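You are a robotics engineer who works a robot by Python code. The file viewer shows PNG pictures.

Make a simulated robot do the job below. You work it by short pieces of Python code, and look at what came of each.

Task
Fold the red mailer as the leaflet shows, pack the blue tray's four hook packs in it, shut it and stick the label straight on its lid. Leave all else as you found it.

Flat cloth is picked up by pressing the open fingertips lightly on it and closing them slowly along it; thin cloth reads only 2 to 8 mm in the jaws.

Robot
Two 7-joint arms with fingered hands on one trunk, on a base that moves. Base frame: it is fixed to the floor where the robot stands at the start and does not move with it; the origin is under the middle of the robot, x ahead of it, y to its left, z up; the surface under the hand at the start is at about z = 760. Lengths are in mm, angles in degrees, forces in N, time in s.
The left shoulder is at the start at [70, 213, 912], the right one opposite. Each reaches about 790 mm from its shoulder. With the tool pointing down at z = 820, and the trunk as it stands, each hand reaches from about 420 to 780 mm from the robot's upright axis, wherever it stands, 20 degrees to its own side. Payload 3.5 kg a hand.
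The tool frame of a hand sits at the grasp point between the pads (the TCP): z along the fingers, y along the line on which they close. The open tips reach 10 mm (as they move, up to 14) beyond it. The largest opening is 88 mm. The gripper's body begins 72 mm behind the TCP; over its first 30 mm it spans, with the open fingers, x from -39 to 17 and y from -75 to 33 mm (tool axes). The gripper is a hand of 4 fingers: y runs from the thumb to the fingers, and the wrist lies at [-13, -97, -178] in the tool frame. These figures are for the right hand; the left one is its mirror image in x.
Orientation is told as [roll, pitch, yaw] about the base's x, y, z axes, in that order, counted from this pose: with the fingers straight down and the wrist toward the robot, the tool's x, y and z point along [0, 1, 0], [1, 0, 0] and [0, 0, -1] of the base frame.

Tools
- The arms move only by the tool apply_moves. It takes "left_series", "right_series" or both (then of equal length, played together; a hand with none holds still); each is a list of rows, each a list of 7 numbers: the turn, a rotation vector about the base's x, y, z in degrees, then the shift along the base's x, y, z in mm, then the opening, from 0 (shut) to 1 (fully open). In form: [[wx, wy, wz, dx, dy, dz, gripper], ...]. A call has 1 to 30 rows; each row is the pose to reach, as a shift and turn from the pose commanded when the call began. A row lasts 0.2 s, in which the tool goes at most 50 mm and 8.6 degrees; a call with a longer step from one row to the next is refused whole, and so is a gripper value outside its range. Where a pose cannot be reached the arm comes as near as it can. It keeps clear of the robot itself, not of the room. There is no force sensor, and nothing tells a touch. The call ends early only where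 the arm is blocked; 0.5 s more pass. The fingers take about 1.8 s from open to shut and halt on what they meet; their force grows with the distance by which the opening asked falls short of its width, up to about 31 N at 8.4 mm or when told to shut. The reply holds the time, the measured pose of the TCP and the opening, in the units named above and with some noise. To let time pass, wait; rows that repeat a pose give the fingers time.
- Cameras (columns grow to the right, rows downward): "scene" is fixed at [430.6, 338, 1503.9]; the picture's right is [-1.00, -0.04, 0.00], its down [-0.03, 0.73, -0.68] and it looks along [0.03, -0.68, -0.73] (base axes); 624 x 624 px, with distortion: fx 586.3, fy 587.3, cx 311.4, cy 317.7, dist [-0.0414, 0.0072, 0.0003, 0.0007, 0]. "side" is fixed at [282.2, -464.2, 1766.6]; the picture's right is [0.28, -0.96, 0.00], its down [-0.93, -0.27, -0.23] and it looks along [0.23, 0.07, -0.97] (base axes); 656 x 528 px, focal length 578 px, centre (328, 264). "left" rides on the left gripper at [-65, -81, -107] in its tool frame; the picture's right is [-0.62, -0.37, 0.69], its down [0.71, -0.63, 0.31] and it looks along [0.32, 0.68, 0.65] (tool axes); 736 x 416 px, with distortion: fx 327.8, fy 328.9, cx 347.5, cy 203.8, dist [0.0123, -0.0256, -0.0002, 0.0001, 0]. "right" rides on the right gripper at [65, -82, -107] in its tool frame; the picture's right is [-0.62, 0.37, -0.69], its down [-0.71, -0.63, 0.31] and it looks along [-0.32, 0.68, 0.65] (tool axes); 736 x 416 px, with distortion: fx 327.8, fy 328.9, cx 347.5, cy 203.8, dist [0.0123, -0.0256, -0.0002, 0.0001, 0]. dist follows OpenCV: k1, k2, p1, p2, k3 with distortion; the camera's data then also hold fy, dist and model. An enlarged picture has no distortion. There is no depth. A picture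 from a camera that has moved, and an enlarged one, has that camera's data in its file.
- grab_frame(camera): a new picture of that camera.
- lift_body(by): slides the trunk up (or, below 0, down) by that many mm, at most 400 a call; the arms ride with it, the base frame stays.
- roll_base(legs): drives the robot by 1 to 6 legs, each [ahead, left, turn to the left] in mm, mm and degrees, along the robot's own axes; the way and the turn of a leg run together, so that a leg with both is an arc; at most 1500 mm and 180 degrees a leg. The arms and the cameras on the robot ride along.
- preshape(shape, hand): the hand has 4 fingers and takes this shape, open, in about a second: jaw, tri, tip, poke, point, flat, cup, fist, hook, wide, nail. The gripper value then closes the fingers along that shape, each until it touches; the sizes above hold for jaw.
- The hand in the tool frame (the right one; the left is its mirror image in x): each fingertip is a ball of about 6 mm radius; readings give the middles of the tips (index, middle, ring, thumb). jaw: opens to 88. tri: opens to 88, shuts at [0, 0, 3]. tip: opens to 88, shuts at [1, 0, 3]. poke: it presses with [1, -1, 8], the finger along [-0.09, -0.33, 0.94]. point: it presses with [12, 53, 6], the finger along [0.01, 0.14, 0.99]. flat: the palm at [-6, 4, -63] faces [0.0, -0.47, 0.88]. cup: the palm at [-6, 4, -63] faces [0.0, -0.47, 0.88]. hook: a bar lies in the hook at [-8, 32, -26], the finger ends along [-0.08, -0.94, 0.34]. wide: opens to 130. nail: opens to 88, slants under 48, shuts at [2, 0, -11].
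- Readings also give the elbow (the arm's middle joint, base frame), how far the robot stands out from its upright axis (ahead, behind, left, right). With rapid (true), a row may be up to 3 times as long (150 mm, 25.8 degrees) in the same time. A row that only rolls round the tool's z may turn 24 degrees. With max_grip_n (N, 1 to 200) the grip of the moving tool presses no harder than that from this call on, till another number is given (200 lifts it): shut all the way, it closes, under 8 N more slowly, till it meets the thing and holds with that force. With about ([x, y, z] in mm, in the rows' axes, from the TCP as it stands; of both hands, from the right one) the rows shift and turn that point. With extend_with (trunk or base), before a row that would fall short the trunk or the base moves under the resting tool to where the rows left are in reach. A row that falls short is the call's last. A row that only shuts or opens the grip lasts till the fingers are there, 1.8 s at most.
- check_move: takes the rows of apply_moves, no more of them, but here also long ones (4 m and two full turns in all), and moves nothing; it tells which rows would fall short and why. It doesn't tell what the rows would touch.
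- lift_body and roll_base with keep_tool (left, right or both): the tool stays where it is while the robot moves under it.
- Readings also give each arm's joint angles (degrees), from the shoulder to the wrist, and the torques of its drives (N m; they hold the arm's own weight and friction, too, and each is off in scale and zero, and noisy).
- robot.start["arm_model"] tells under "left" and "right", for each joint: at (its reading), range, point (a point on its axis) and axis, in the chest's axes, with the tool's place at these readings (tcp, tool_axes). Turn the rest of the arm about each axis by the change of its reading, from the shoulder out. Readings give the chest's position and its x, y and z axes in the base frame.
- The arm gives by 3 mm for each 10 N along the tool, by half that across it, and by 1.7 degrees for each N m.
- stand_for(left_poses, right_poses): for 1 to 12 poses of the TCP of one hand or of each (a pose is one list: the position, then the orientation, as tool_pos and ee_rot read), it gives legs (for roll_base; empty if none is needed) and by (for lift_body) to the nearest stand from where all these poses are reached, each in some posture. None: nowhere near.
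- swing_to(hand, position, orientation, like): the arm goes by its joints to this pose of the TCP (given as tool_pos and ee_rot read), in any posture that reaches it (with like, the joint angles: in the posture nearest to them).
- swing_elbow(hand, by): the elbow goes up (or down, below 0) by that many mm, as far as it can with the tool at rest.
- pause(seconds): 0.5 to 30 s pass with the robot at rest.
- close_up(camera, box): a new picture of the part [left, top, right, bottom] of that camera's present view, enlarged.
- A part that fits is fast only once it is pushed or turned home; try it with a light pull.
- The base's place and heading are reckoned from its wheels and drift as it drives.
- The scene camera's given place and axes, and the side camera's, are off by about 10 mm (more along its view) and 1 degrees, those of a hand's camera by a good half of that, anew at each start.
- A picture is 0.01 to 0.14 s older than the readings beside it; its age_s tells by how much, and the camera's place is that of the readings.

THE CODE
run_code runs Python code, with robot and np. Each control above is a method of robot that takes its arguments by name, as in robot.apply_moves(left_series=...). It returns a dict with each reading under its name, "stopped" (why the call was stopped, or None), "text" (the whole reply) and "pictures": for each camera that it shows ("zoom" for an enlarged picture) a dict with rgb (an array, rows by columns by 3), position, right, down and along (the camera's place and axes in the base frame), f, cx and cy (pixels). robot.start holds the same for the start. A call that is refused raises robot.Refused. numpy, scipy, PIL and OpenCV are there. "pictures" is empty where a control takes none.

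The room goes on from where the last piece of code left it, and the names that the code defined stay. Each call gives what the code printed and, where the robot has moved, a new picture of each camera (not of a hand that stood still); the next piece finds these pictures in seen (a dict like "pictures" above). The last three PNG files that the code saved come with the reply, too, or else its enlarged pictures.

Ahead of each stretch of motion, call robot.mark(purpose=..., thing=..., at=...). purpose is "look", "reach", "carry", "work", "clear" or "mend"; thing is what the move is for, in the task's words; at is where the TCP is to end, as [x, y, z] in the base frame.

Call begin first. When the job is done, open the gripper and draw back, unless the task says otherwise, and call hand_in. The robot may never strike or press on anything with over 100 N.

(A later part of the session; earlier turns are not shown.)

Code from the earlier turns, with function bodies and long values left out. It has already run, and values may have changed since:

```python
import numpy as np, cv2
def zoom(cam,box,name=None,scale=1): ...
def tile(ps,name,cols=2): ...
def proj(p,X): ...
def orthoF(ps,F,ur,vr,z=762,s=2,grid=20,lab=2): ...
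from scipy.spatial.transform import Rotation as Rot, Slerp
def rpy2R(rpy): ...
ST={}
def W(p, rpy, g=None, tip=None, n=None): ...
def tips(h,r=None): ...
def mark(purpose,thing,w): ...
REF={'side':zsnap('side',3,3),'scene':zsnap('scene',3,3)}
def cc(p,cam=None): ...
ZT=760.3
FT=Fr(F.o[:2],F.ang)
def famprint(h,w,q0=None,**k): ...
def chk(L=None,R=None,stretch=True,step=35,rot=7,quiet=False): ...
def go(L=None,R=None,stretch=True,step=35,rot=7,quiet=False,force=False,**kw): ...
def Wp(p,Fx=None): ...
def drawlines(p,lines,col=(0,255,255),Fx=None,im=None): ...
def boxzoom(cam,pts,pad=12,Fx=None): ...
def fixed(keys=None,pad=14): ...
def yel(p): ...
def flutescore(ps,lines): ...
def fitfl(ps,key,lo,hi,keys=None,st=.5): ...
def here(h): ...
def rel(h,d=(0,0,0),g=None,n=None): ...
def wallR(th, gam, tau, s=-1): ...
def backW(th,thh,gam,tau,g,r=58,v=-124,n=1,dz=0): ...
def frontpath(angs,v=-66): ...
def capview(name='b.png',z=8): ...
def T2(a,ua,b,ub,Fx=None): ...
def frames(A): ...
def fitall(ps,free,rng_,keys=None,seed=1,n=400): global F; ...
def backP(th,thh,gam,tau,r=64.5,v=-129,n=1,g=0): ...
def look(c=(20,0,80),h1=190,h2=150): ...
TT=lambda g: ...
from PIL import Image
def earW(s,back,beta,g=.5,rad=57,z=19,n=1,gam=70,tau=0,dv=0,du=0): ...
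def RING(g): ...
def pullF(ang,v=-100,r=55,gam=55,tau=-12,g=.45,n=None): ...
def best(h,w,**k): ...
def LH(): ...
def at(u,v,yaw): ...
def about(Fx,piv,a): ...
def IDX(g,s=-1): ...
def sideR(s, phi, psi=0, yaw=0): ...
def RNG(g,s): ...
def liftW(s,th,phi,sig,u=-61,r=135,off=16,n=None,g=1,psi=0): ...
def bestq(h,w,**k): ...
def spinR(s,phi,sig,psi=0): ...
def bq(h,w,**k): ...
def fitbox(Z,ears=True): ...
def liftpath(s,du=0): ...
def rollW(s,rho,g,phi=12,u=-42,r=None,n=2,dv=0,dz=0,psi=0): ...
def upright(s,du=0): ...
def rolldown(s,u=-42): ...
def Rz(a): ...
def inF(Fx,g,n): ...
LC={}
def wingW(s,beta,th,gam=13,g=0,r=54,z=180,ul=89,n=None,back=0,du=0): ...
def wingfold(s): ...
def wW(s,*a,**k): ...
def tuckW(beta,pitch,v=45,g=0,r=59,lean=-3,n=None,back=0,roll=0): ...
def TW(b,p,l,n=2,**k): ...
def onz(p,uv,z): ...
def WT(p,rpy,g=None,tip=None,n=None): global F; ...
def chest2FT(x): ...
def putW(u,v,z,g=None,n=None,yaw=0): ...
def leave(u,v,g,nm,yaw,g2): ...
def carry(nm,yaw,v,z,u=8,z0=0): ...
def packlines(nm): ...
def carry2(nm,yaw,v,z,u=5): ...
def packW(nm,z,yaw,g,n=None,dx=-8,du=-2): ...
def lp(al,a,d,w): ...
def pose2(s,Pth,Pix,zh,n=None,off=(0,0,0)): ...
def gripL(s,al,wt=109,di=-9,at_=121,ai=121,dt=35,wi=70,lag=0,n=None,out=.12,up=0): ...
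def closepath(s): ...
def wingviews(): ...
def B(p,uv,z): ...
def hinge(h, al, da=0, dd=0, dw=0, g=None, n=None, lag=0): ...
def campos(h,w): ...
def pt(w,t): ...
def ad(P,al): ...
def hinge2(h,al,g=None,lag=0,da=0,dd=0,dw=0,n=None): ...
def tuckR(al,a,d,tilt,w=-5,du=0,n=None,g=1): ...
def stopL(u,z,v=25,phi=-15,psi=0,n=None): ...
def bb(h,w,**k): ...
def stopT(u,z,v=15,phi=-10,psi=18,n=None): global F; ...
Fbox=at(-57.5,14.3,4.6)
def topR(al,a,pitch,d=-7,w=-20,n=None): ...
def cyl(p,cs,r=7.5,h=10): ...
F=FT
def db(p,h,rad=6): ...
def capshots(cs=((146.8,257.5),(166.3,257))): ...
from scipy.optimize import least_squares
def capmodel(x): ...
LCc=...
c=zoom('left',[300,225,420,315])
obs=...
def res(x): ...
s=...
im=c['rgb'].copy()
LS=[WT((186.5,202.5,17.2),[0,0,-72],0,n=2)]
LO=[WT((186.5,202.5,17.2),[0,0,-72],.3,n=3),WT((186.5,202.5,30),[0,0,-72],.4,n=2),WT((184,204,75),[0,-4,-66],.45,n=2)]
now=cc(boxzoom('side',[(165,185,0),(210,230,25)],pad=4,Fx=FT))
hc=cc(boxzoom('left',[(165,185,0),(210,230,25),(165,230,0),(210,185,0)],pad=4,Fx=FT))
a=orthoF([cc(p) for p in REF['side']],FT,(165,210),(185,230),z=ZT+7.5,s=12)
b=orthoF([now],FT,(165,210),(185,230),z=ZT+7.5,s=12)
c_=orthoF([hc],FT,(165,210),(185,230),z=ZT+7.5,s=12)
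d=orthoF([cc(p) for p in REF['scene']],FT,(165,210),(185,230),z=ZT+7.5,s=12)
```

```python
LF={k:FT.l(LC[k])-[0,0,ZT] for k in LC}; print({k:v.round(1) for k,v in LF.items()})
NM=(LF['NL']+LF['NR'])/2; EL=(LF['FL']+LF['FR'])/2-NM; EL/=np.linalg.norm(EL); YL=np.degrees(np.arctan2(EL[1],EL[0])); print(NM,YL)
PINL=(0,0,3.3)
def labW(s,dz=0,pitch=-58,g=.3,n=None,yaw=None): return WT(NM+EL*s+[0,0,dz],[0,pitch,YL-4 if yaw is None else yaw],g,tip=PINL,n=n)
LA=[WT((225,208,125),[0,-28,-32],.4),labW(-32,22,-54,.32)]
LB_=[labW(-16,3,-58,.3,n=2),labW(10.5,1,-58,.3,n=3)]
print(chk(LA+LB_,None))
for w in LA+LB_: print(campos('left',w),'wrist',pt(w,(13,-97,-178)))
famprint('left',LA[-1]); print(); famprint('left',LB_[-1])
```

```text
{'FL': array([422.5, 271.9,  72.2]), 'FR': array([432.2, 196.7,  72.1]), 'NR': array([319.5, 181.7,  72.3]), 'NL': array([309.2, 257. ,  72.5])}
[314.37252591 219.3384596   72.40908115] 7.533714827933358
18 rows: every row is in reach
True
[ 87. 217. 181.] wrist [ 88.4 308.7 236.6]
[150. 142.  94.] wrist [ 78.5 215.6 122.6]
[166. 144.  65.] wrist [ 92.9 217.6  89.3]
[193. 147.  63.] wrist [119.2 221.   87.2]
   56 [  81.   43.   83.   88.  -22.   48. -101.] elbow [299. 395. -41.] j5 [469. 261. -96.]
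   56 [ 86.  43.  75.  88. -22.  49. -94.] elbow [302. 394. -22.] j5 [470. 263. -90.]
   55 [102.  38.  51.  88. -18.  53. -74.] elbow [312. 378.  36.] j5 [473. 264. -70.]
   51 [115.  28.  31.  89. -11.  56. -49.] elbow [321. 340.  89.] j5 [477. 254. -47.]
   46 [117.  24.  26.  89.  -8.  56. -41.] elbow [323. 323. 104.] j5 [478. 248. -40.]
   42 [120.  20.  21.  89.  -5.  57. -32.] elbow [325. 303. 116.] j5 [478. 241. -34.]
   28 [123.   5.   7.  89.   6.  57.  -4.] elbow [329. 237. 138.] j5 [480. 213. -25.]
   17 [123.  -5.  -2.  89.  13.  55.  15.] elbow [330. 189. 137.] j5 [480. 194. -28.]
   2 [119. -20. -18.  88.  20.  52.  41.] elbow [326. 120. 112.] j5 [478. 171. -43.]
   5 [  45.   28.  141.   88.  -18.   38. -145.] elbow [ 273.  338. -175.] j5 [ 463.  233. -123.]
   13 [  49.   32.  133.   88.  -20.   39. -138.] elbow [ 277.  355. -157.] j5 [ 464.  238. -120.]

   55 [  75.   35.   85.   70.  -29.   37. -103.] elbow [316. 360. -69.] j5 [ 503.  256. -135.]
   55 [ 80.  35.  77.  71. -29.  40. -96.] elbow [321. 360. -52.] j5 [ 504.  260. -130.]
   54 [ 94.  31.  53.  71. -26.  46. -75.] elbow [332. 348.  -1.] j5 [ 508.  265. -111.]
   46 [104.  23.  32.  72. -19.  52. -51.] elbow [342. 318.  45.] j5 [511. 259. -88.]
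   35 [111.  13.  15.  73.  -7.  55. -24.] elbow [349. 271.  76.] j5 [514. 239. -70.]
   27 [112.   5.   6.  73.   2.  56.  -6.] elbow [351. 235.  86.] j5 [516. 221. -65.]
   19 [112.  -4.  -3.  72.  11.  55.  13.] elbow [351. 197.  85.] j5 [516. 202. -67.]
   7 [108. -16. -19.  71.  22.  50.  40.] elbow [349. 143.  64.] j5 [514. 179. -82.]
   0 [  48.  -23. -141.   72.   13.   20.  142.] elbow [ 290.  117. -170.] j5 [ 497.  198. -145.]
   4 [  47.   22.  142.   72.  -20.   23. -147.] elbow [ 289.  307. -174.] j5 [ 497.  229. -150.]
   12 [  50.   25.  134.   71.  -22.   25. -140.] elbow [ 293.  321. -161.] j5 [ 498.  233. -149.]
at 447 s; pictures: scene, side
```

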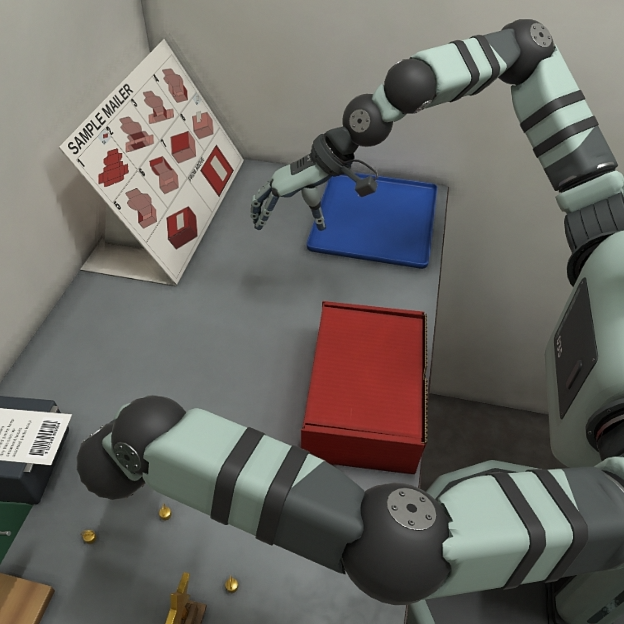

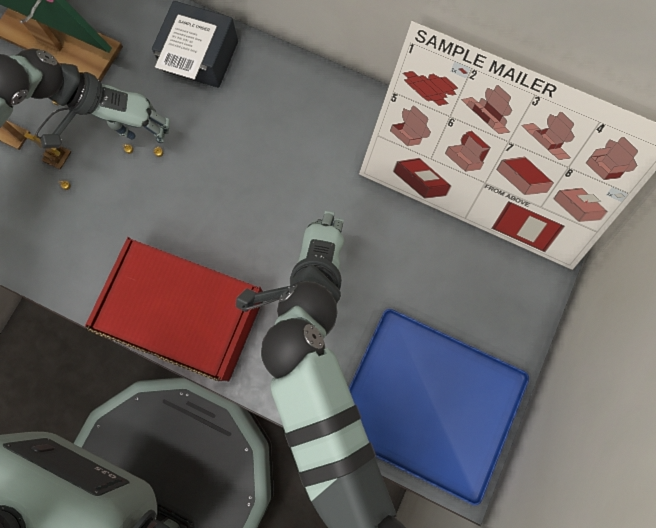

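```python
mark('reach','label',LB_[-1])
go(LA,None)
print('elbow',FT.l(ST['left_elbow'])-[0,0,ZT]); print(ST['left_fingertips']); print(tips('left').round(1))
def labshots(name='a.png',LL=None):
    LL=LL or [[LF[k] for k in ('FL','FR','NR','NL','FL')]]
    P=np.vstack([np.array(LL[0]),tips('left')[[0,1,3]]])
    S=[boxzoom(c,P,pad=8,Fx=FT) for c in ('scene','side')]
    h=robot.grab_frame(camera='left')['pictures']['left']; h['cam']='left'; S.append(h)
    S.append(boxzoom('left',np.vstack([tips('left')[[0,1,3]],(LL[0][2]+LL[0][3])/2]),pad=25,Fx=FT))
    out=[]
    for p in S:
        q=dict(p); q['rgb']=drawlines(p,LL,Fx=FT); out.append(db(q,'left'))
    tile(out,name); return S
S=labshots()
```

```text
left F [280.4 216.   97.6] [  0.2 -54.    3.4] w 29.1 tri q [78.5, 43.8, 87.3, 88.6, -21.7, 47.3, -103.4]
right F [  94.8 -170.9  166.2] [ 0.1 -4.8 14.7] w 87.0 jaw q [140.5, 40.9, 59.3, 105.0, 55.8, -5.6, -38.4]
t 451.0 stopped None
err {'left': ([0.4, 1.1, 1.2], 0.1)}
elbow [-146.77606857  401.75977237  158.9       ]
[[-7.3, 20.0, 2.6], [8.6, 19.6, 2.9], [21.1, -5.4, -46.5], [-0.4, -21.1, 1.6]]
[[294.7 209.6 112.2]
 [293.7 225.5 111.8]
 [238.4 234.5 120.6]
 [269.3 215.   79.6]]
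at 451 s; pictures: scene, left, side, a.png
```

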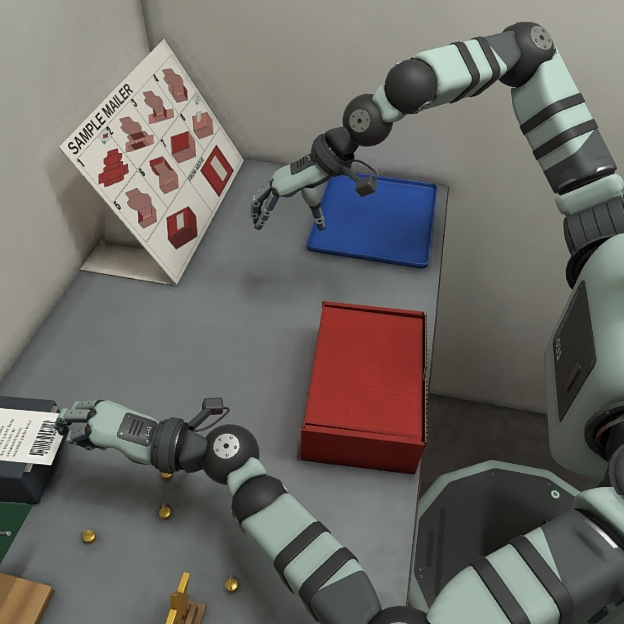

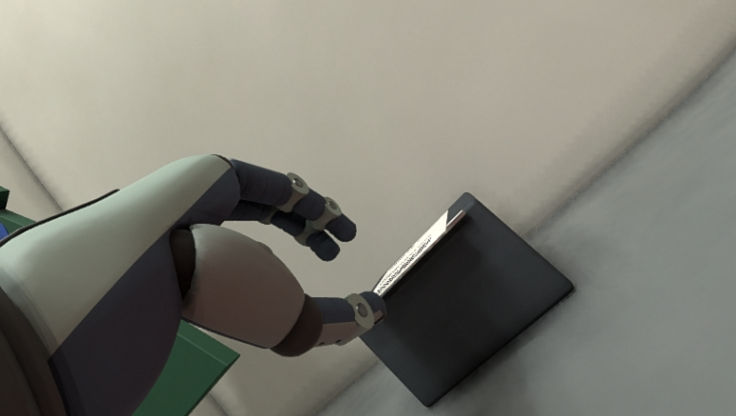

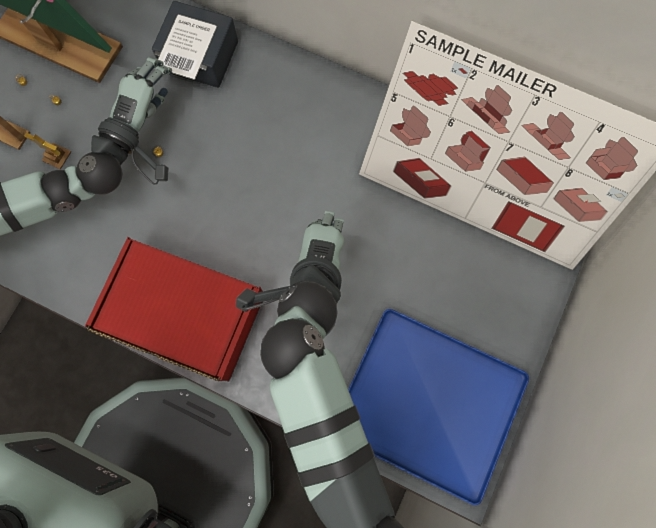

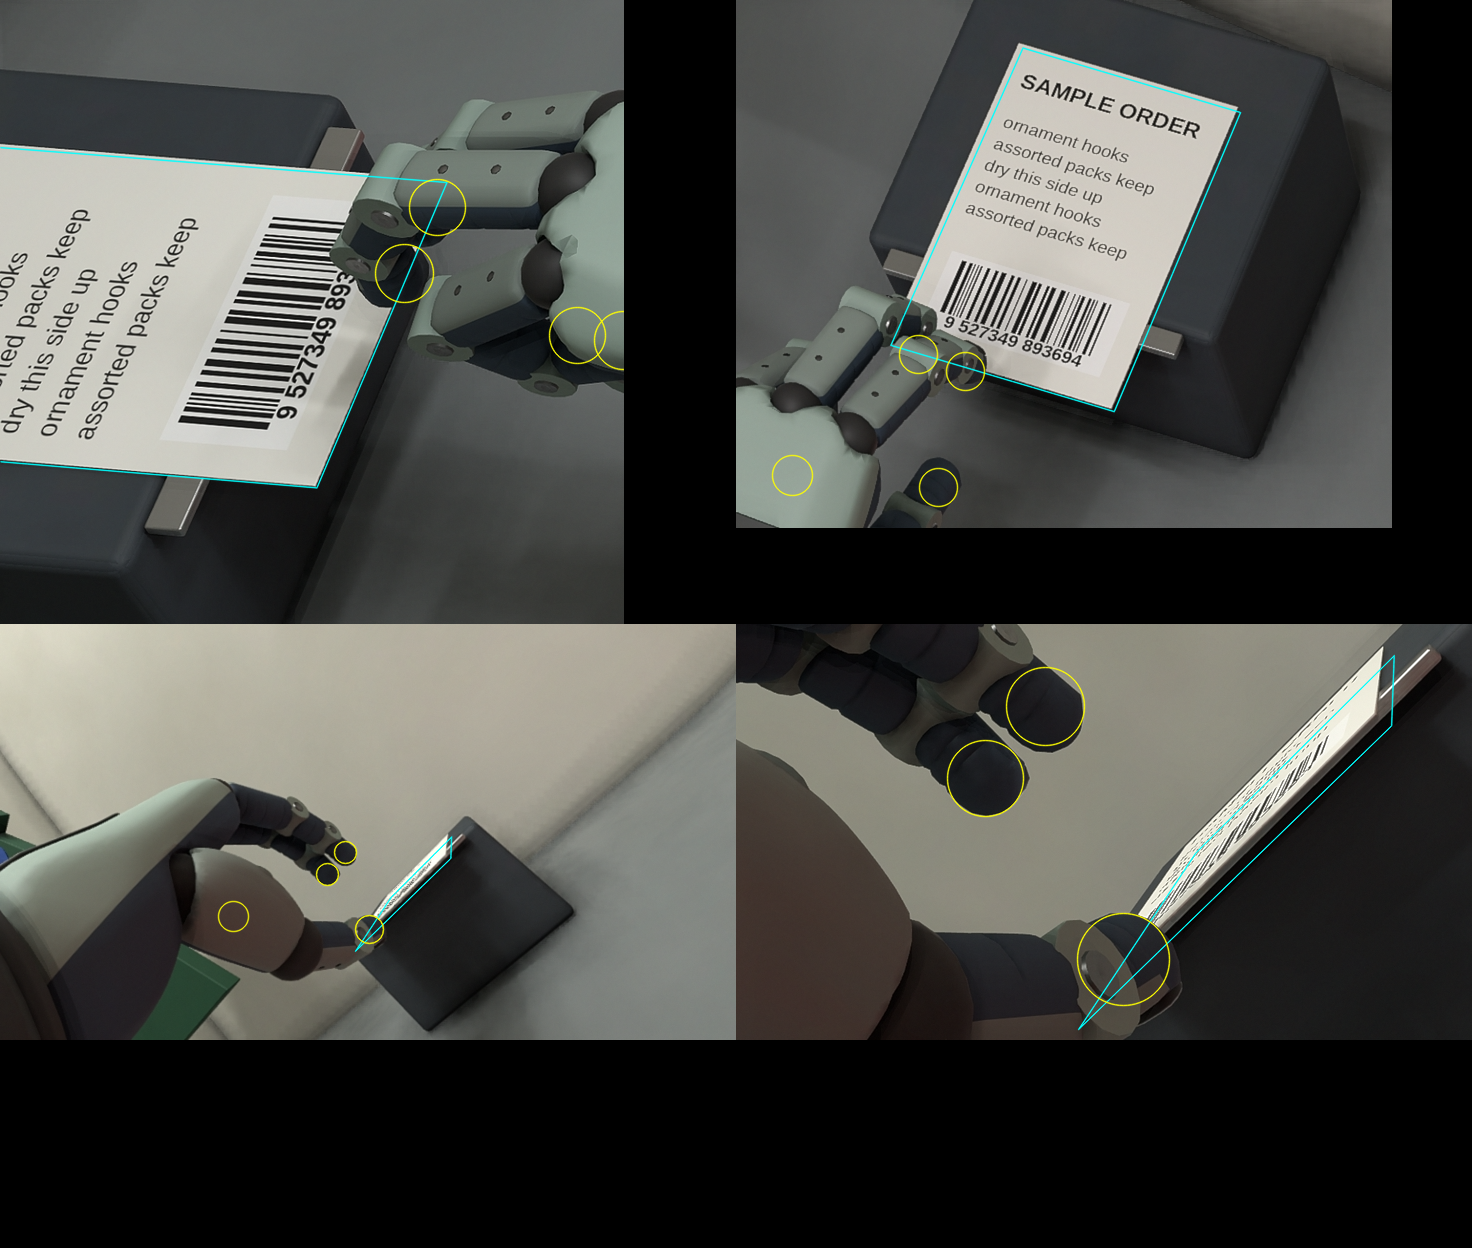

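```python
LB_=[labW(-16,5,-57,.3,n=2),labW(8,3.5,-57,.3,n=3)]
mark('reach','label',LB_[-1])
go(LB_,None)
print('elbow',FT.l(ST['left_elbow'])-[0,0,ZT]); print(tips('left').round(1))
S=labshots()
Image.fromarray(S[3]['rgb']).resize((1472,832),Image.LANCZOS).save('b.png')
```

```text
left F [317.6 218.8  78.3] [ -0.  -57.2   3.6] w 25.8 tri q [77.1, 36.9, 83.9, 73.7, -27.0, 39.5, -101.5]
right F [  94.8 -170.9  166.2] [ 0.1 -4.8 14.7] w 87.0 jaw q [140.6, 40.9, 59.3, 105.1, 55.8, -5.6, -38.4]
t 452.5 stopped None
err {'left': ([-1.9, -1.4, 0.6], 0.2)}
elbow [-124.96430396  370.29460234  144.3       ]
[[331.4 212.   91.2]
 [330.  227.9  92.7]
 [273.5 237.   99. ]
 [308.  218.   60.5]]
at 452 s; pictures: scene, left, side, a.png, b.png
```

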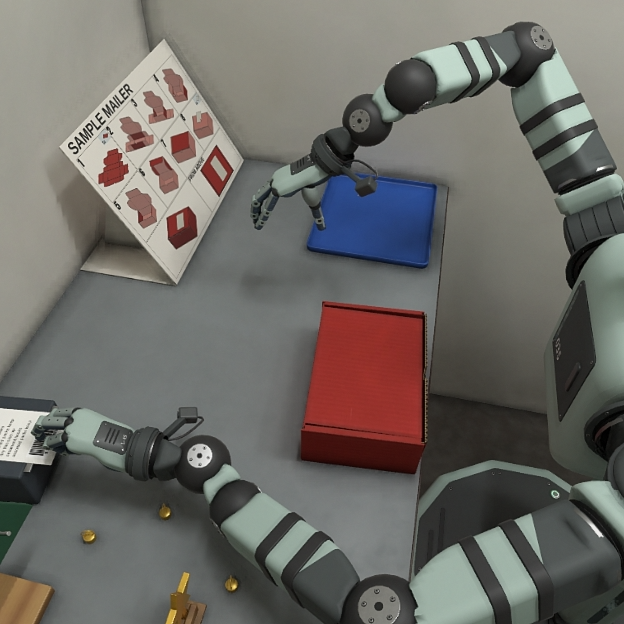

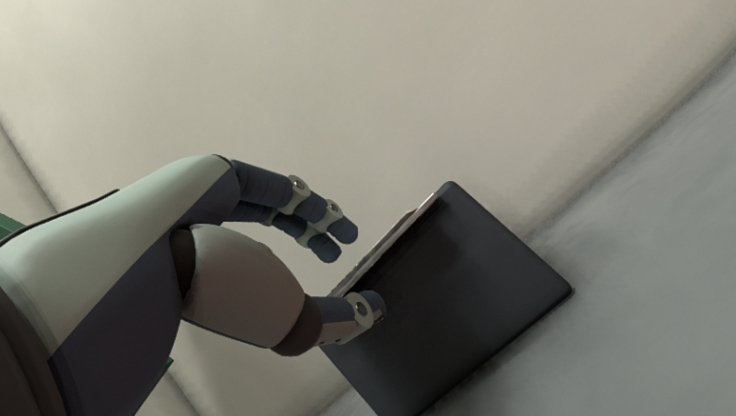

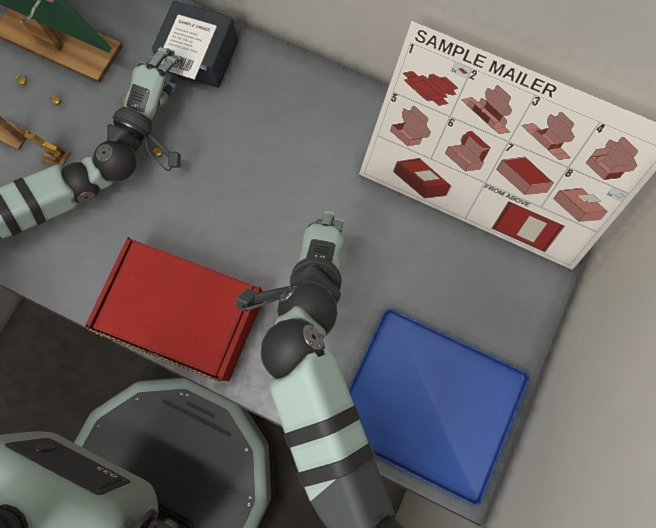

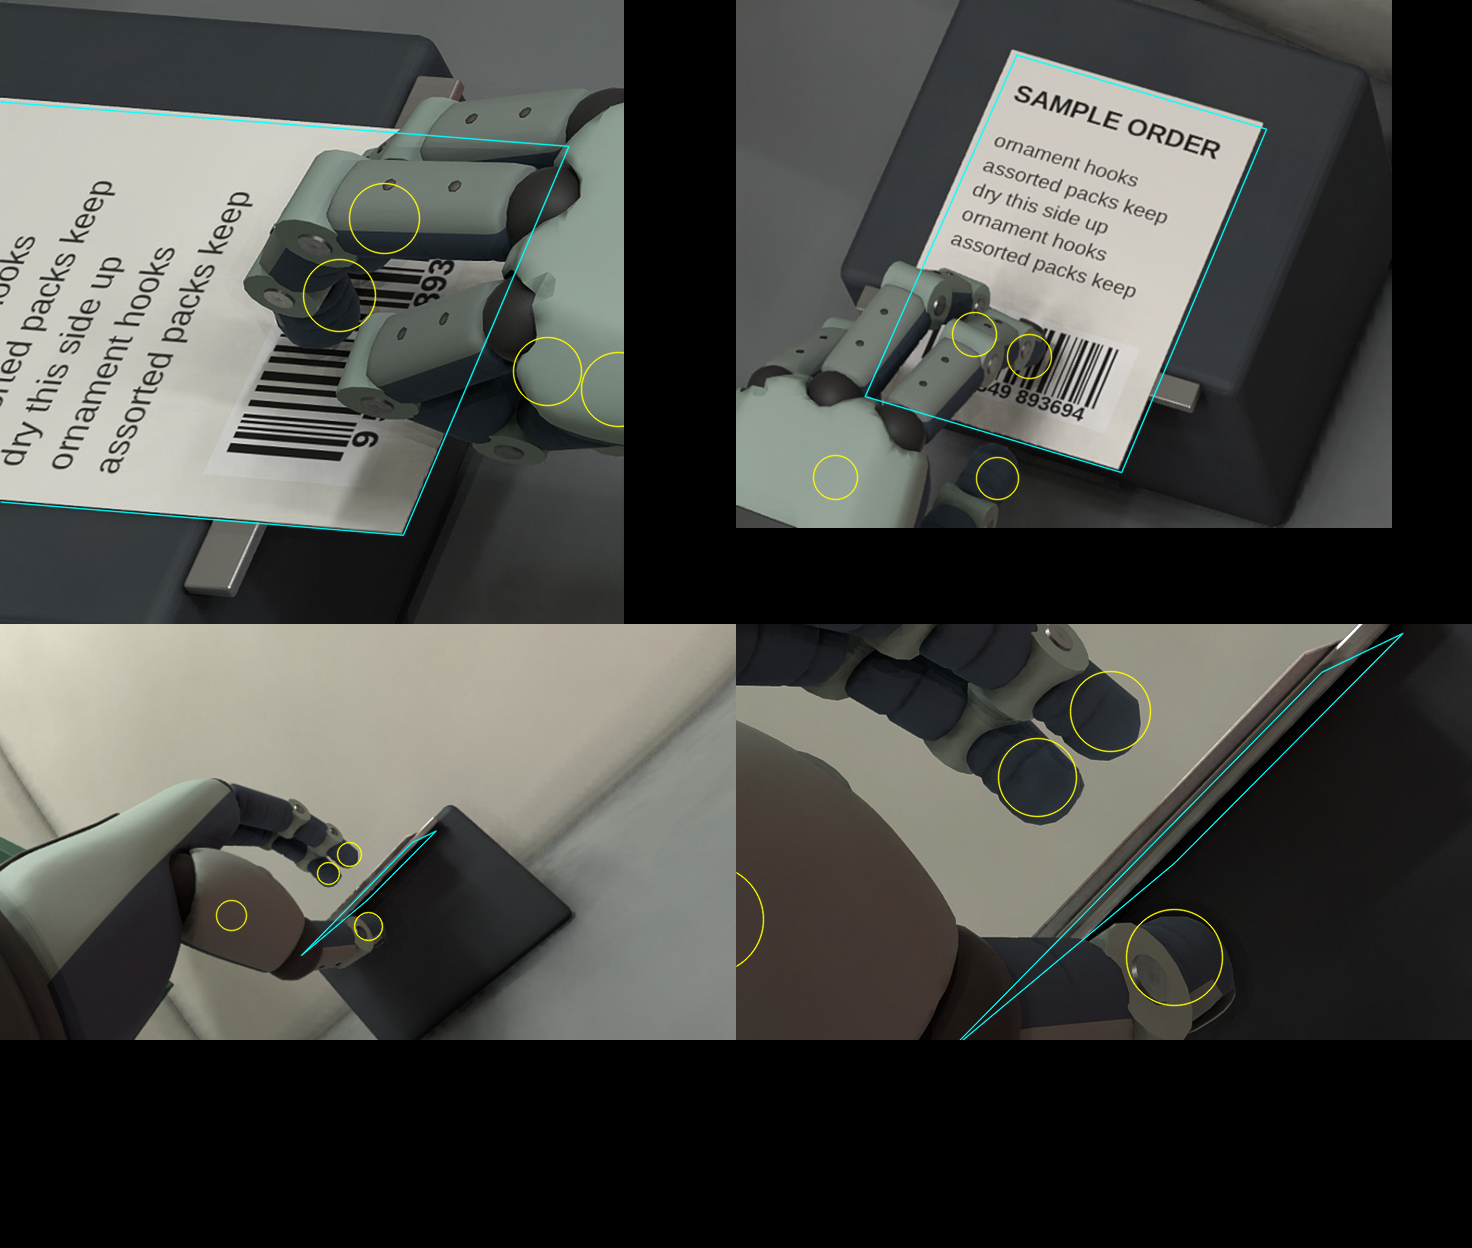

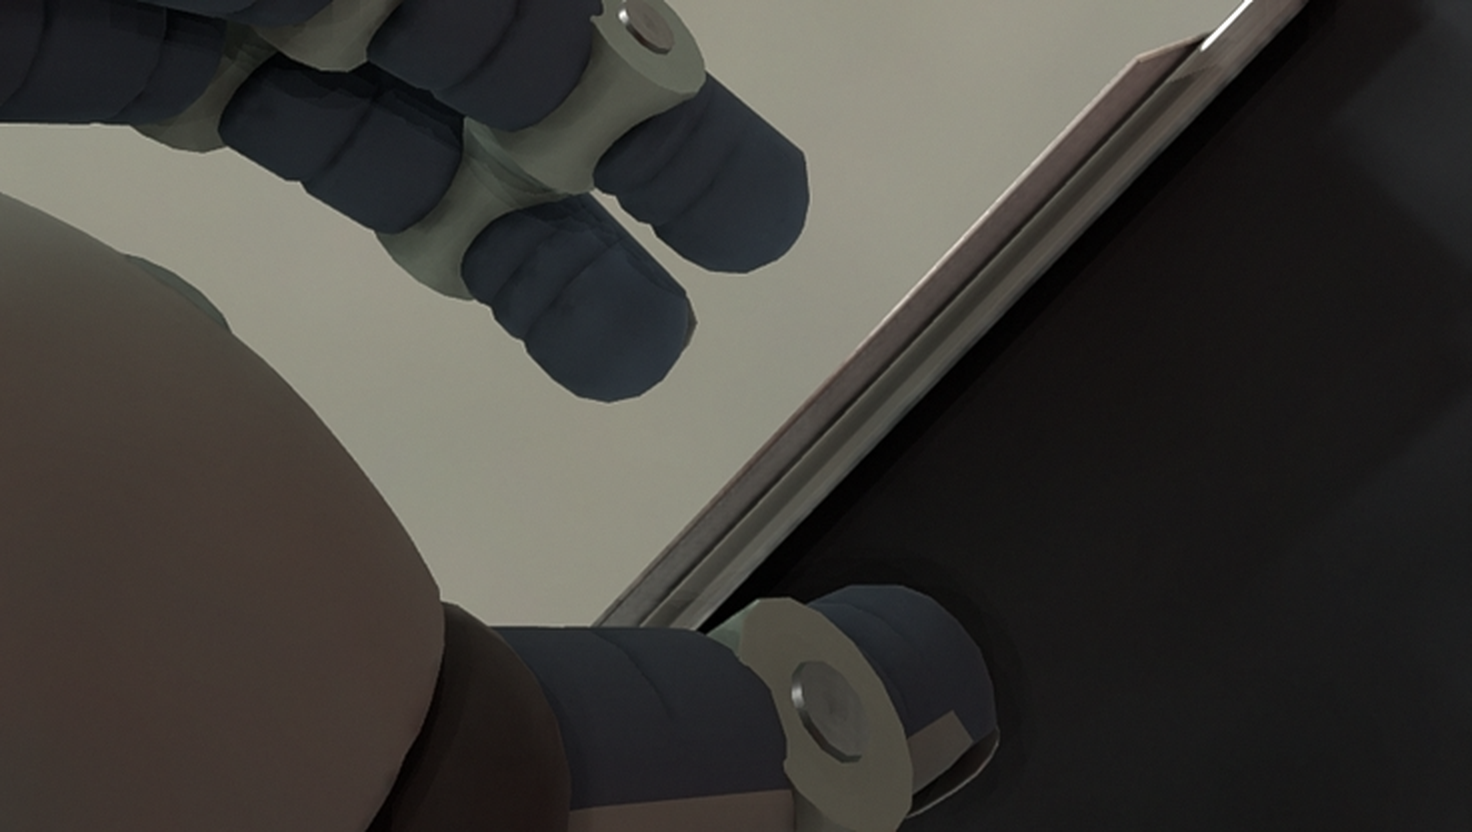

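```python
LG=[labW(11.5,4,-57,.24,n=1),labW(11.5,4,-57,.1,n=2),labW(11.5,4,-57,0,n=2)]
mark('reach','label',LG[-1])
go(LG,None,max_grip_n=9)
print(ST['left_fingertips']); print(tips('left').round(1))
S=labshots()
Image.fromarray(S[3]['rgb']).resize((1472,832),Image.LANCZOS).save('b.png')
```

```text
left F [321.2 219.4  76.6] [  0.  -57.4   3.5] w 6.1 tri q [77.2, 36.1, 83.9, 72.1, -26.7, 38.8, -101.0]
right F [  94.9 -171.   166.1] [ 0.1 -4.8 14.7] w 87.0 jaw q [140.5, 40.9, 59.3, 105.0, 55.8, -5.6, -38.4]
t 455.8 stopped None
err {'left': ([-1.8, -1.3, -1.6], 0.4)}
[[-7.5, 7.4, 2.5], [8.1, 8.1, 1.6], [20.7, -5.9, -51.9], [0.6, -4.9, 1.0]]
[[327.7 212.3  81.5]
 [326.4 227.8  82.6]
 [273.1 237.1  99.6]
 [319.3 219.9  71.9]]
at 456 s; pictures: scene, left, side, a.png, b.png
```

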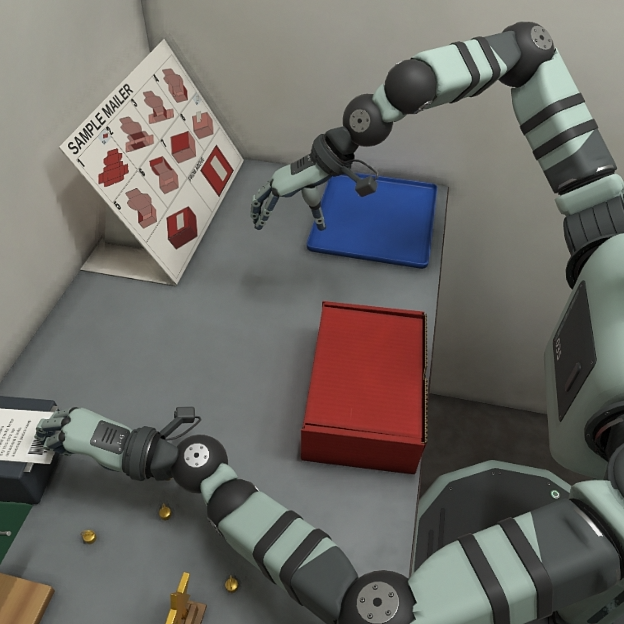

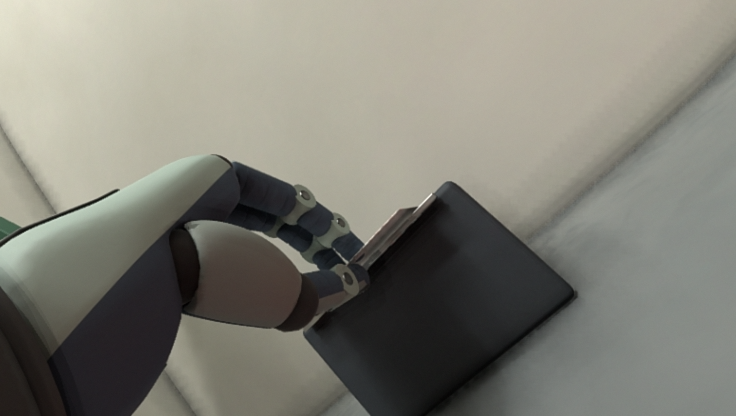

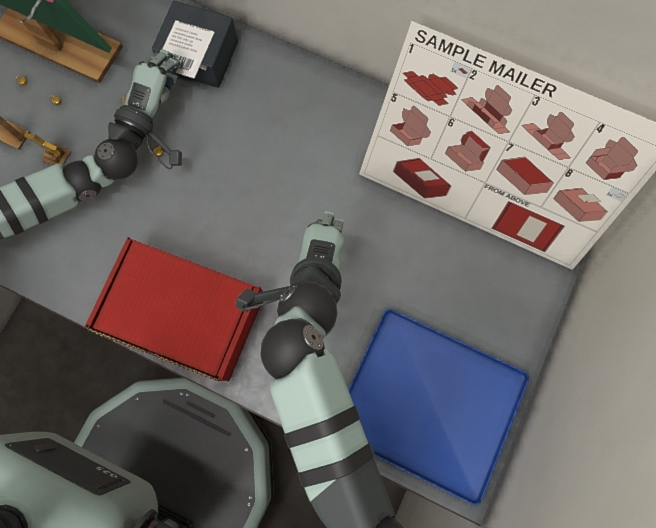

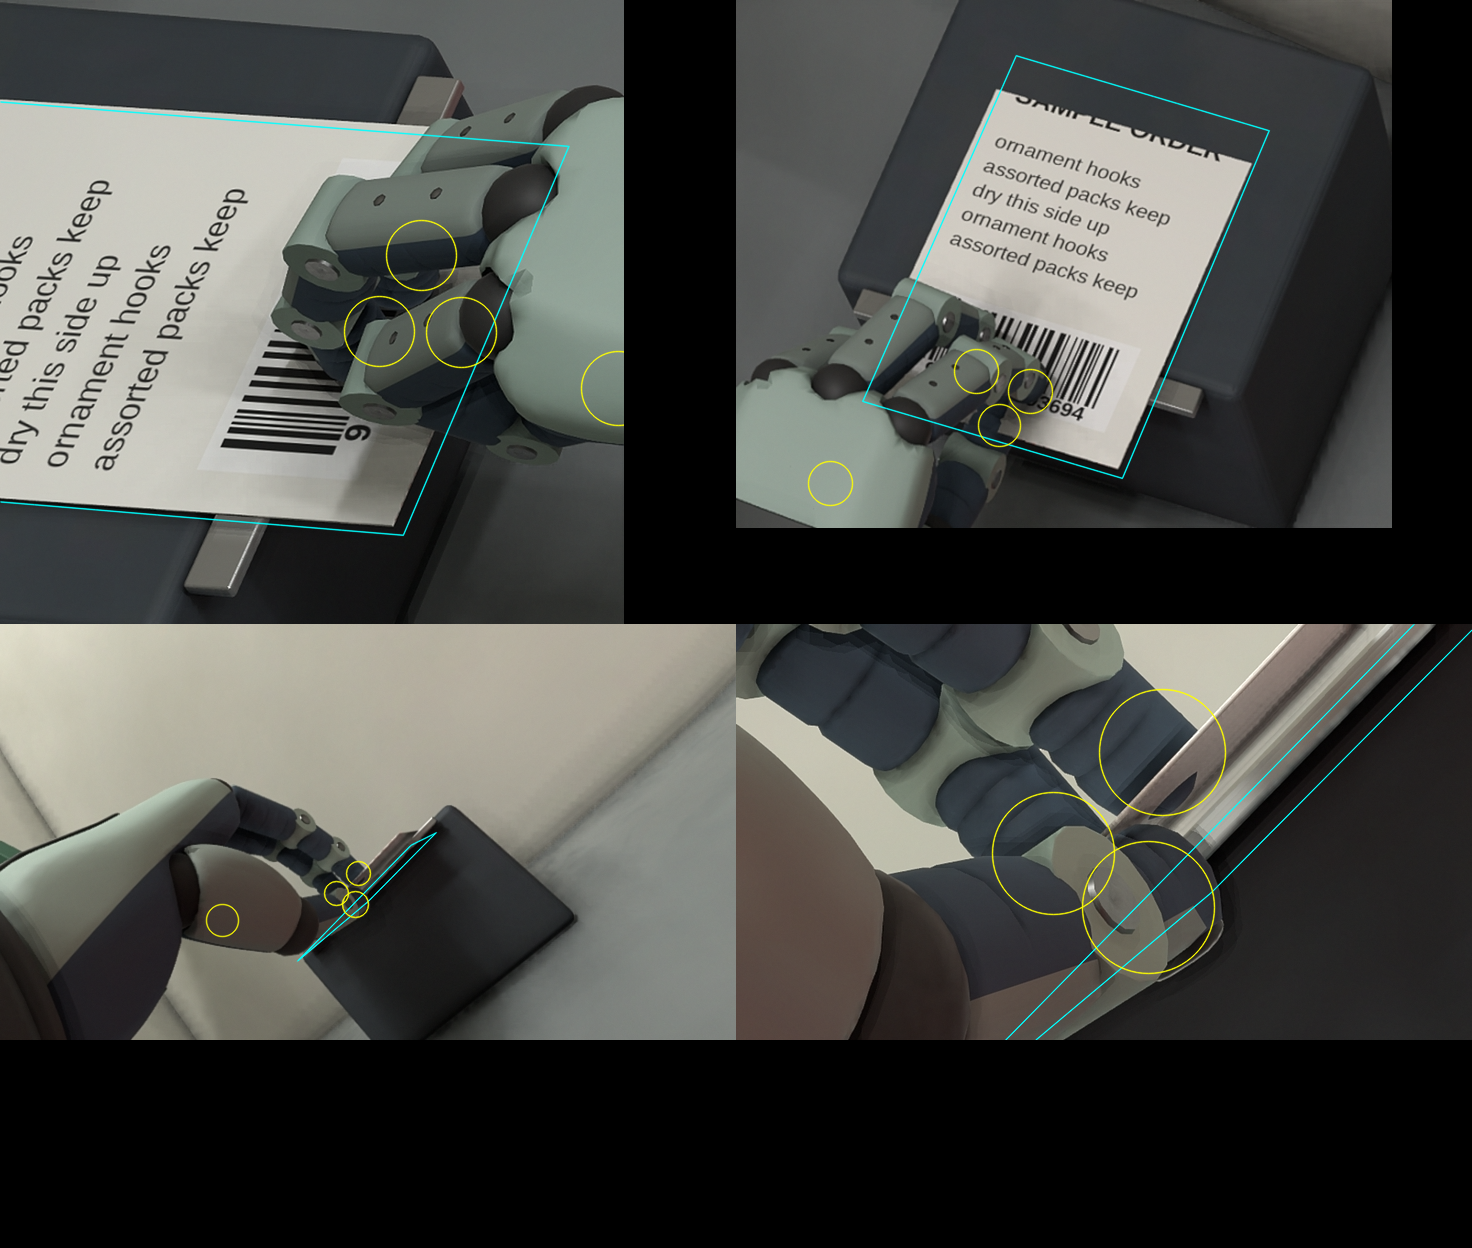

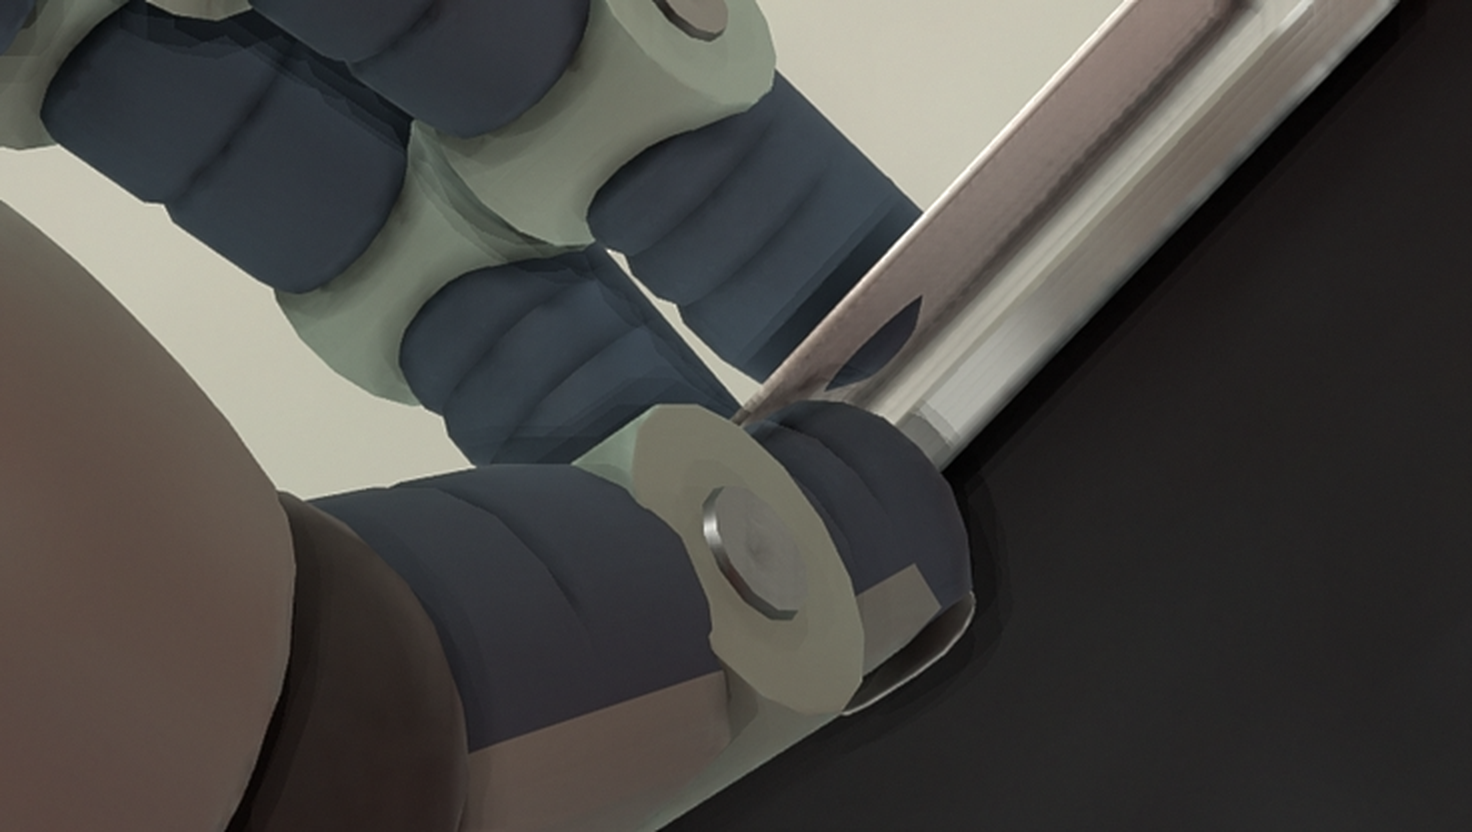

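```python
LP=[labW(11.5,12,-58,0,n=2),labW(11.5,28,-63,0,n=2),labW(9,50,-69,0,n=2),labW(2,68,-70,0,n=2)]
print(chk(LP,None))
mark('carry','label',LP[-1])
go(LP,None)
print('elbow',FT.l(ST['left_elbow'])-[0,0,ZT]); print(ST['left_fingertips']); print(tips('left').round(1))
P=[(300,170,150),(430,190,70),(430,280,110),(300,270,150),(310,260,70)]
S=[boxzoom(c,P,pad=6,Fx=FT) for c in ('scene','side')]
h=zoom('left',[270,150,520,340]); h['cam']='left'; S.append(h)
tile(S,'a.png')
```

```text
8 rows: every row is in reach
True
left F [313.1 219.6 142.2] [  0.1 -70.1   3.5] w 5.8 tri q [78.6, 35.9, 80.7, 73.2, -43.5, 37.4, -109.6]
right F [  94.8 -171.   166.2] [ 0.1 -4.8 14.7] w 87.0 jaw q [140.4, 41.0, 59.2, 105.3, 55.6, -5.3, -38.3]
t 457.9 stopped None
err {'left': ([-0.1, 0.2, 0.7], 0.1)}
elbow [-124.51761809  370.66939793  155.7       ]
[[-6.7, 5.5, 1.8], [8.5, 6.3, 2.0], [20.5, -3.8, -55.1], [0.0, -2.6, 0.3]]
[[317.1 213.2 146.8]
 [316.6 228.4 147.4]
 [258.8 236.7 157.4]
 [312.5 219.6 139.7]]
at 458 s; pictures: scene, left, side, a.png
```

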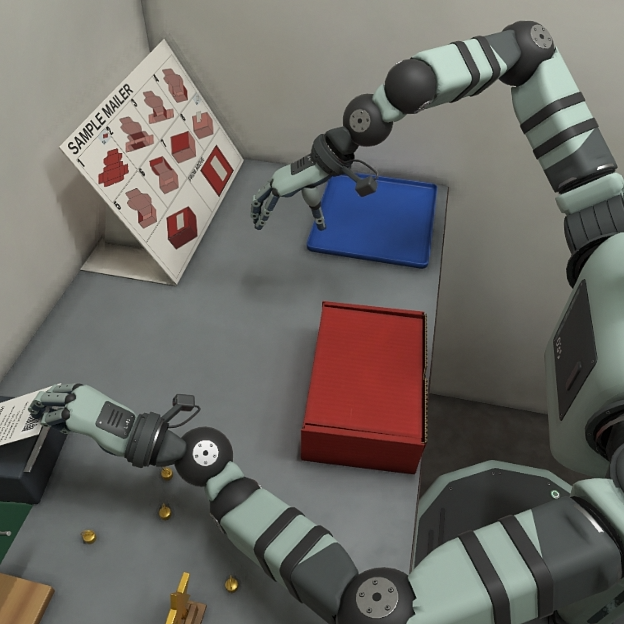

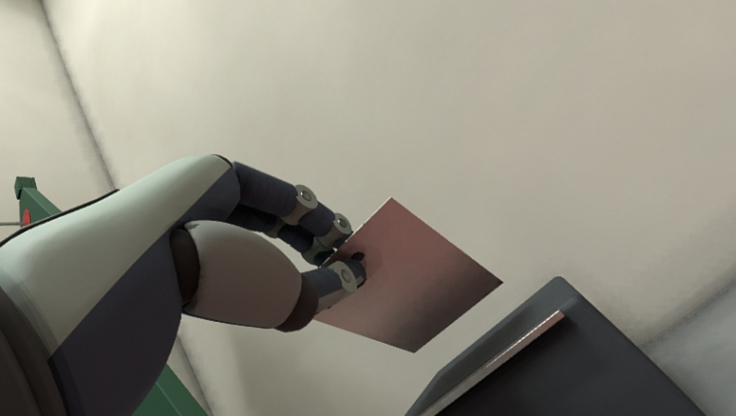

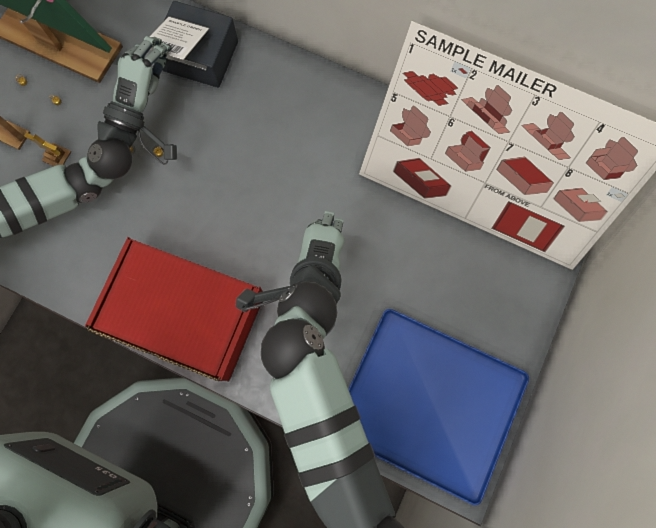

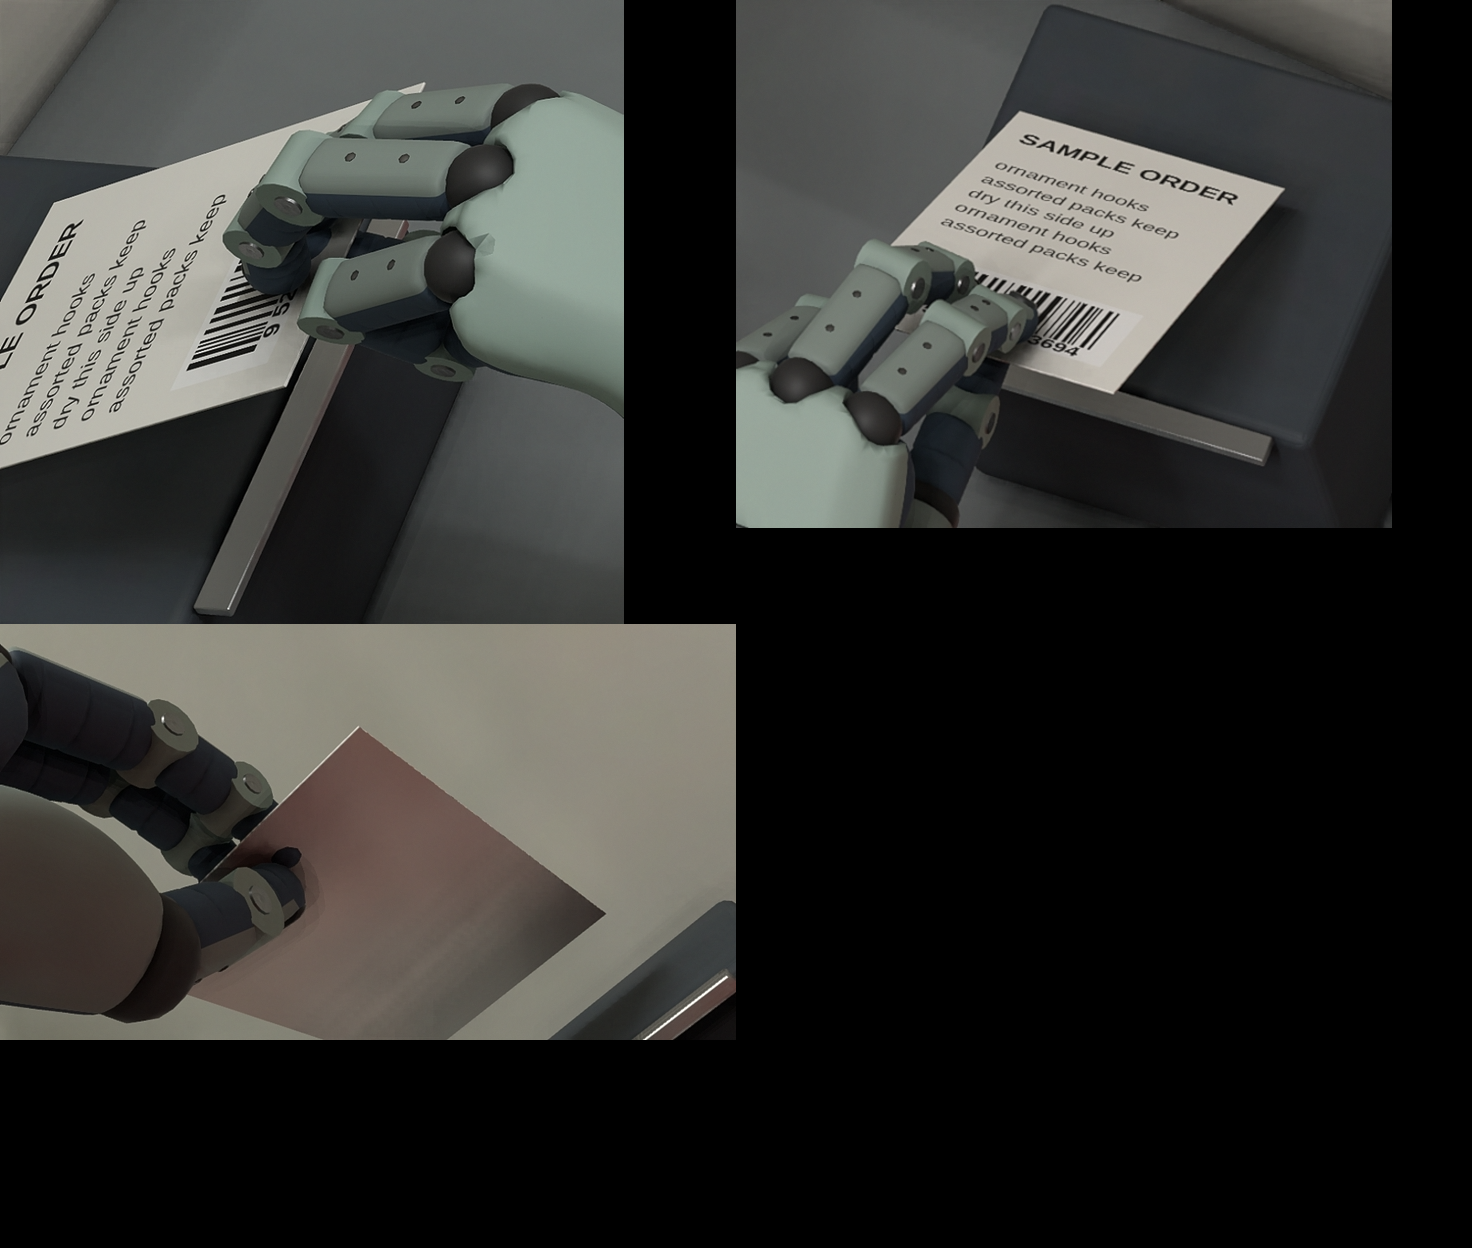

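```python
LM={'FL':(57,38,0),'FR':(57,-38,0),'NR':(-57,-38,0),'NL':(-57,38,0)}
def fitlab(obs,x0,Fx=None):
    Fx=Fx or F
    def mod(x,k): return Rot.from_euler('xyz',x[3:],degrees=True).apply(LM[k])+x[:3]
    def res(x): return np.concatenate([proj(cc(p),Wp(mod(x,k),Fx))-np.array(uv,float) for p,D in obs for k,uv in D.items()])
    s=least_squares(res,x0); print('label',s.x.round(1),'res',s.fun.round(1))
    return s.x,{k:mod(s.x,k) for k in LM}
xl,CL=fitlab([(S[0],{'NR':(425,83),'FR':(54,202),'NL':(286,386)}),(S[1],{'FL':(284,112),'FR':(549,188),'NR':(377,392)})],[360,225,115,0,28,7])
Rh=rpy2R(ST['left_ee_rot']); ph=np.array(ST['left_tool_pos'])
print({k:(Rh.T@(Wp(v)-ph)).round(1) for k,v in CL.items()})
print({k:v.round(1) for k,v in CL.items()})
print([proj(cc(S[2]),Wp(CL[k])).round() for k in ('NR','FR')])
```

```text
label [355.6 227.2 120.4   1.7  27.9   9.4] res [-0.1 -1.1 -1.5 -0.3 -0.9  0.4  0.1  0.7 -0.5  1.  -0.2  1.6]
{'FL': array([ 47.8, -14.1, 100.5]), 'FR': array([-27.9, -13.7, 107.4]), 'NR': array([-38. ,   2.3,  -5. ]), 'NL': array([ 37.6,   1.9, -11.9])}
{'FL': array([399.7, 273. ,  94.8]), 'FR': array([411.1, 197.9,  92.8]), 'NR': array([311.6, 181.4, 146.1]), 'NL': array([300.2, 256.5, 148. ])}
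[array([362., 116.]), array([607., 298.])]
at 458 s; pictures: none, as the robot has not moved
```

```python
LT={k:Rh.T@(Wp(v)-ph) for k,v in CL.items()}
F=Fbox
A_=boxzoom('scene',[(u,v,z) for u in(-85,85) for v in (-122,122) for z in (60,82)],pad=3); B_=boxzoom('side',[(u,v,z) for u in(-85,85) for v in (-122,122) for z in (82,)],pad=3)
Image.fromarray(A_['rgb']).resize((1248,1248),Image.LANCZOS).save('a.png'); Image.fromarray(B_['rgb']).resize((1312,1056),Image.LANCZOS).save('b.png')
for back in (240,280,320):
    for left in (0,-70):
        print(back,left,[bq('left',W((-47,-20,100),[0,p,-5.5],0),back=back,left=left) for p in (-70,-62)],
          [bq('left',W((-100,-20,105),[0,-62,-5.5],0),back=back,left=left)],
          [bq('right',W(p,[0,pi,y],0),back=back,left=left) for p,pi,y in (((46,-20,90),-12,60),((46,-20,90),-12,30),((46,-20,90),-12,0),((0,-20,90),0,0),((0,0,90),0,0),((0,-40,90),0,0))])
```

```text
240 0 [' 12', ' 18'] ['  8'] [' 30', ' 29', ' 16', ' 16', ' 13', ' 19']
240 -70 [' 12', ' 20'] [' 10'] [' 18', ' 20', '  4', '  5', '  2', '  8']
280 0 [' 20', ' 26'] [' 15'] ['  -', ' 24', ' 12', ' 12', '  9', ' 15']
280 -70 [' 20', ' 28'] [' 18'] ['  -', ' 12', '  -', '  -', '  -', '  3']
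320 0 [' 22', ' 31'] [' 23'] ['  -', '  -', '  4', '  6', '  2', '  9']
320 -70 [' 26', ' 35'] [' 25'] ['  -', '  -', '  -', '  -', '  -', '  -']
at 458 s; pictures: a.png, b.png
```

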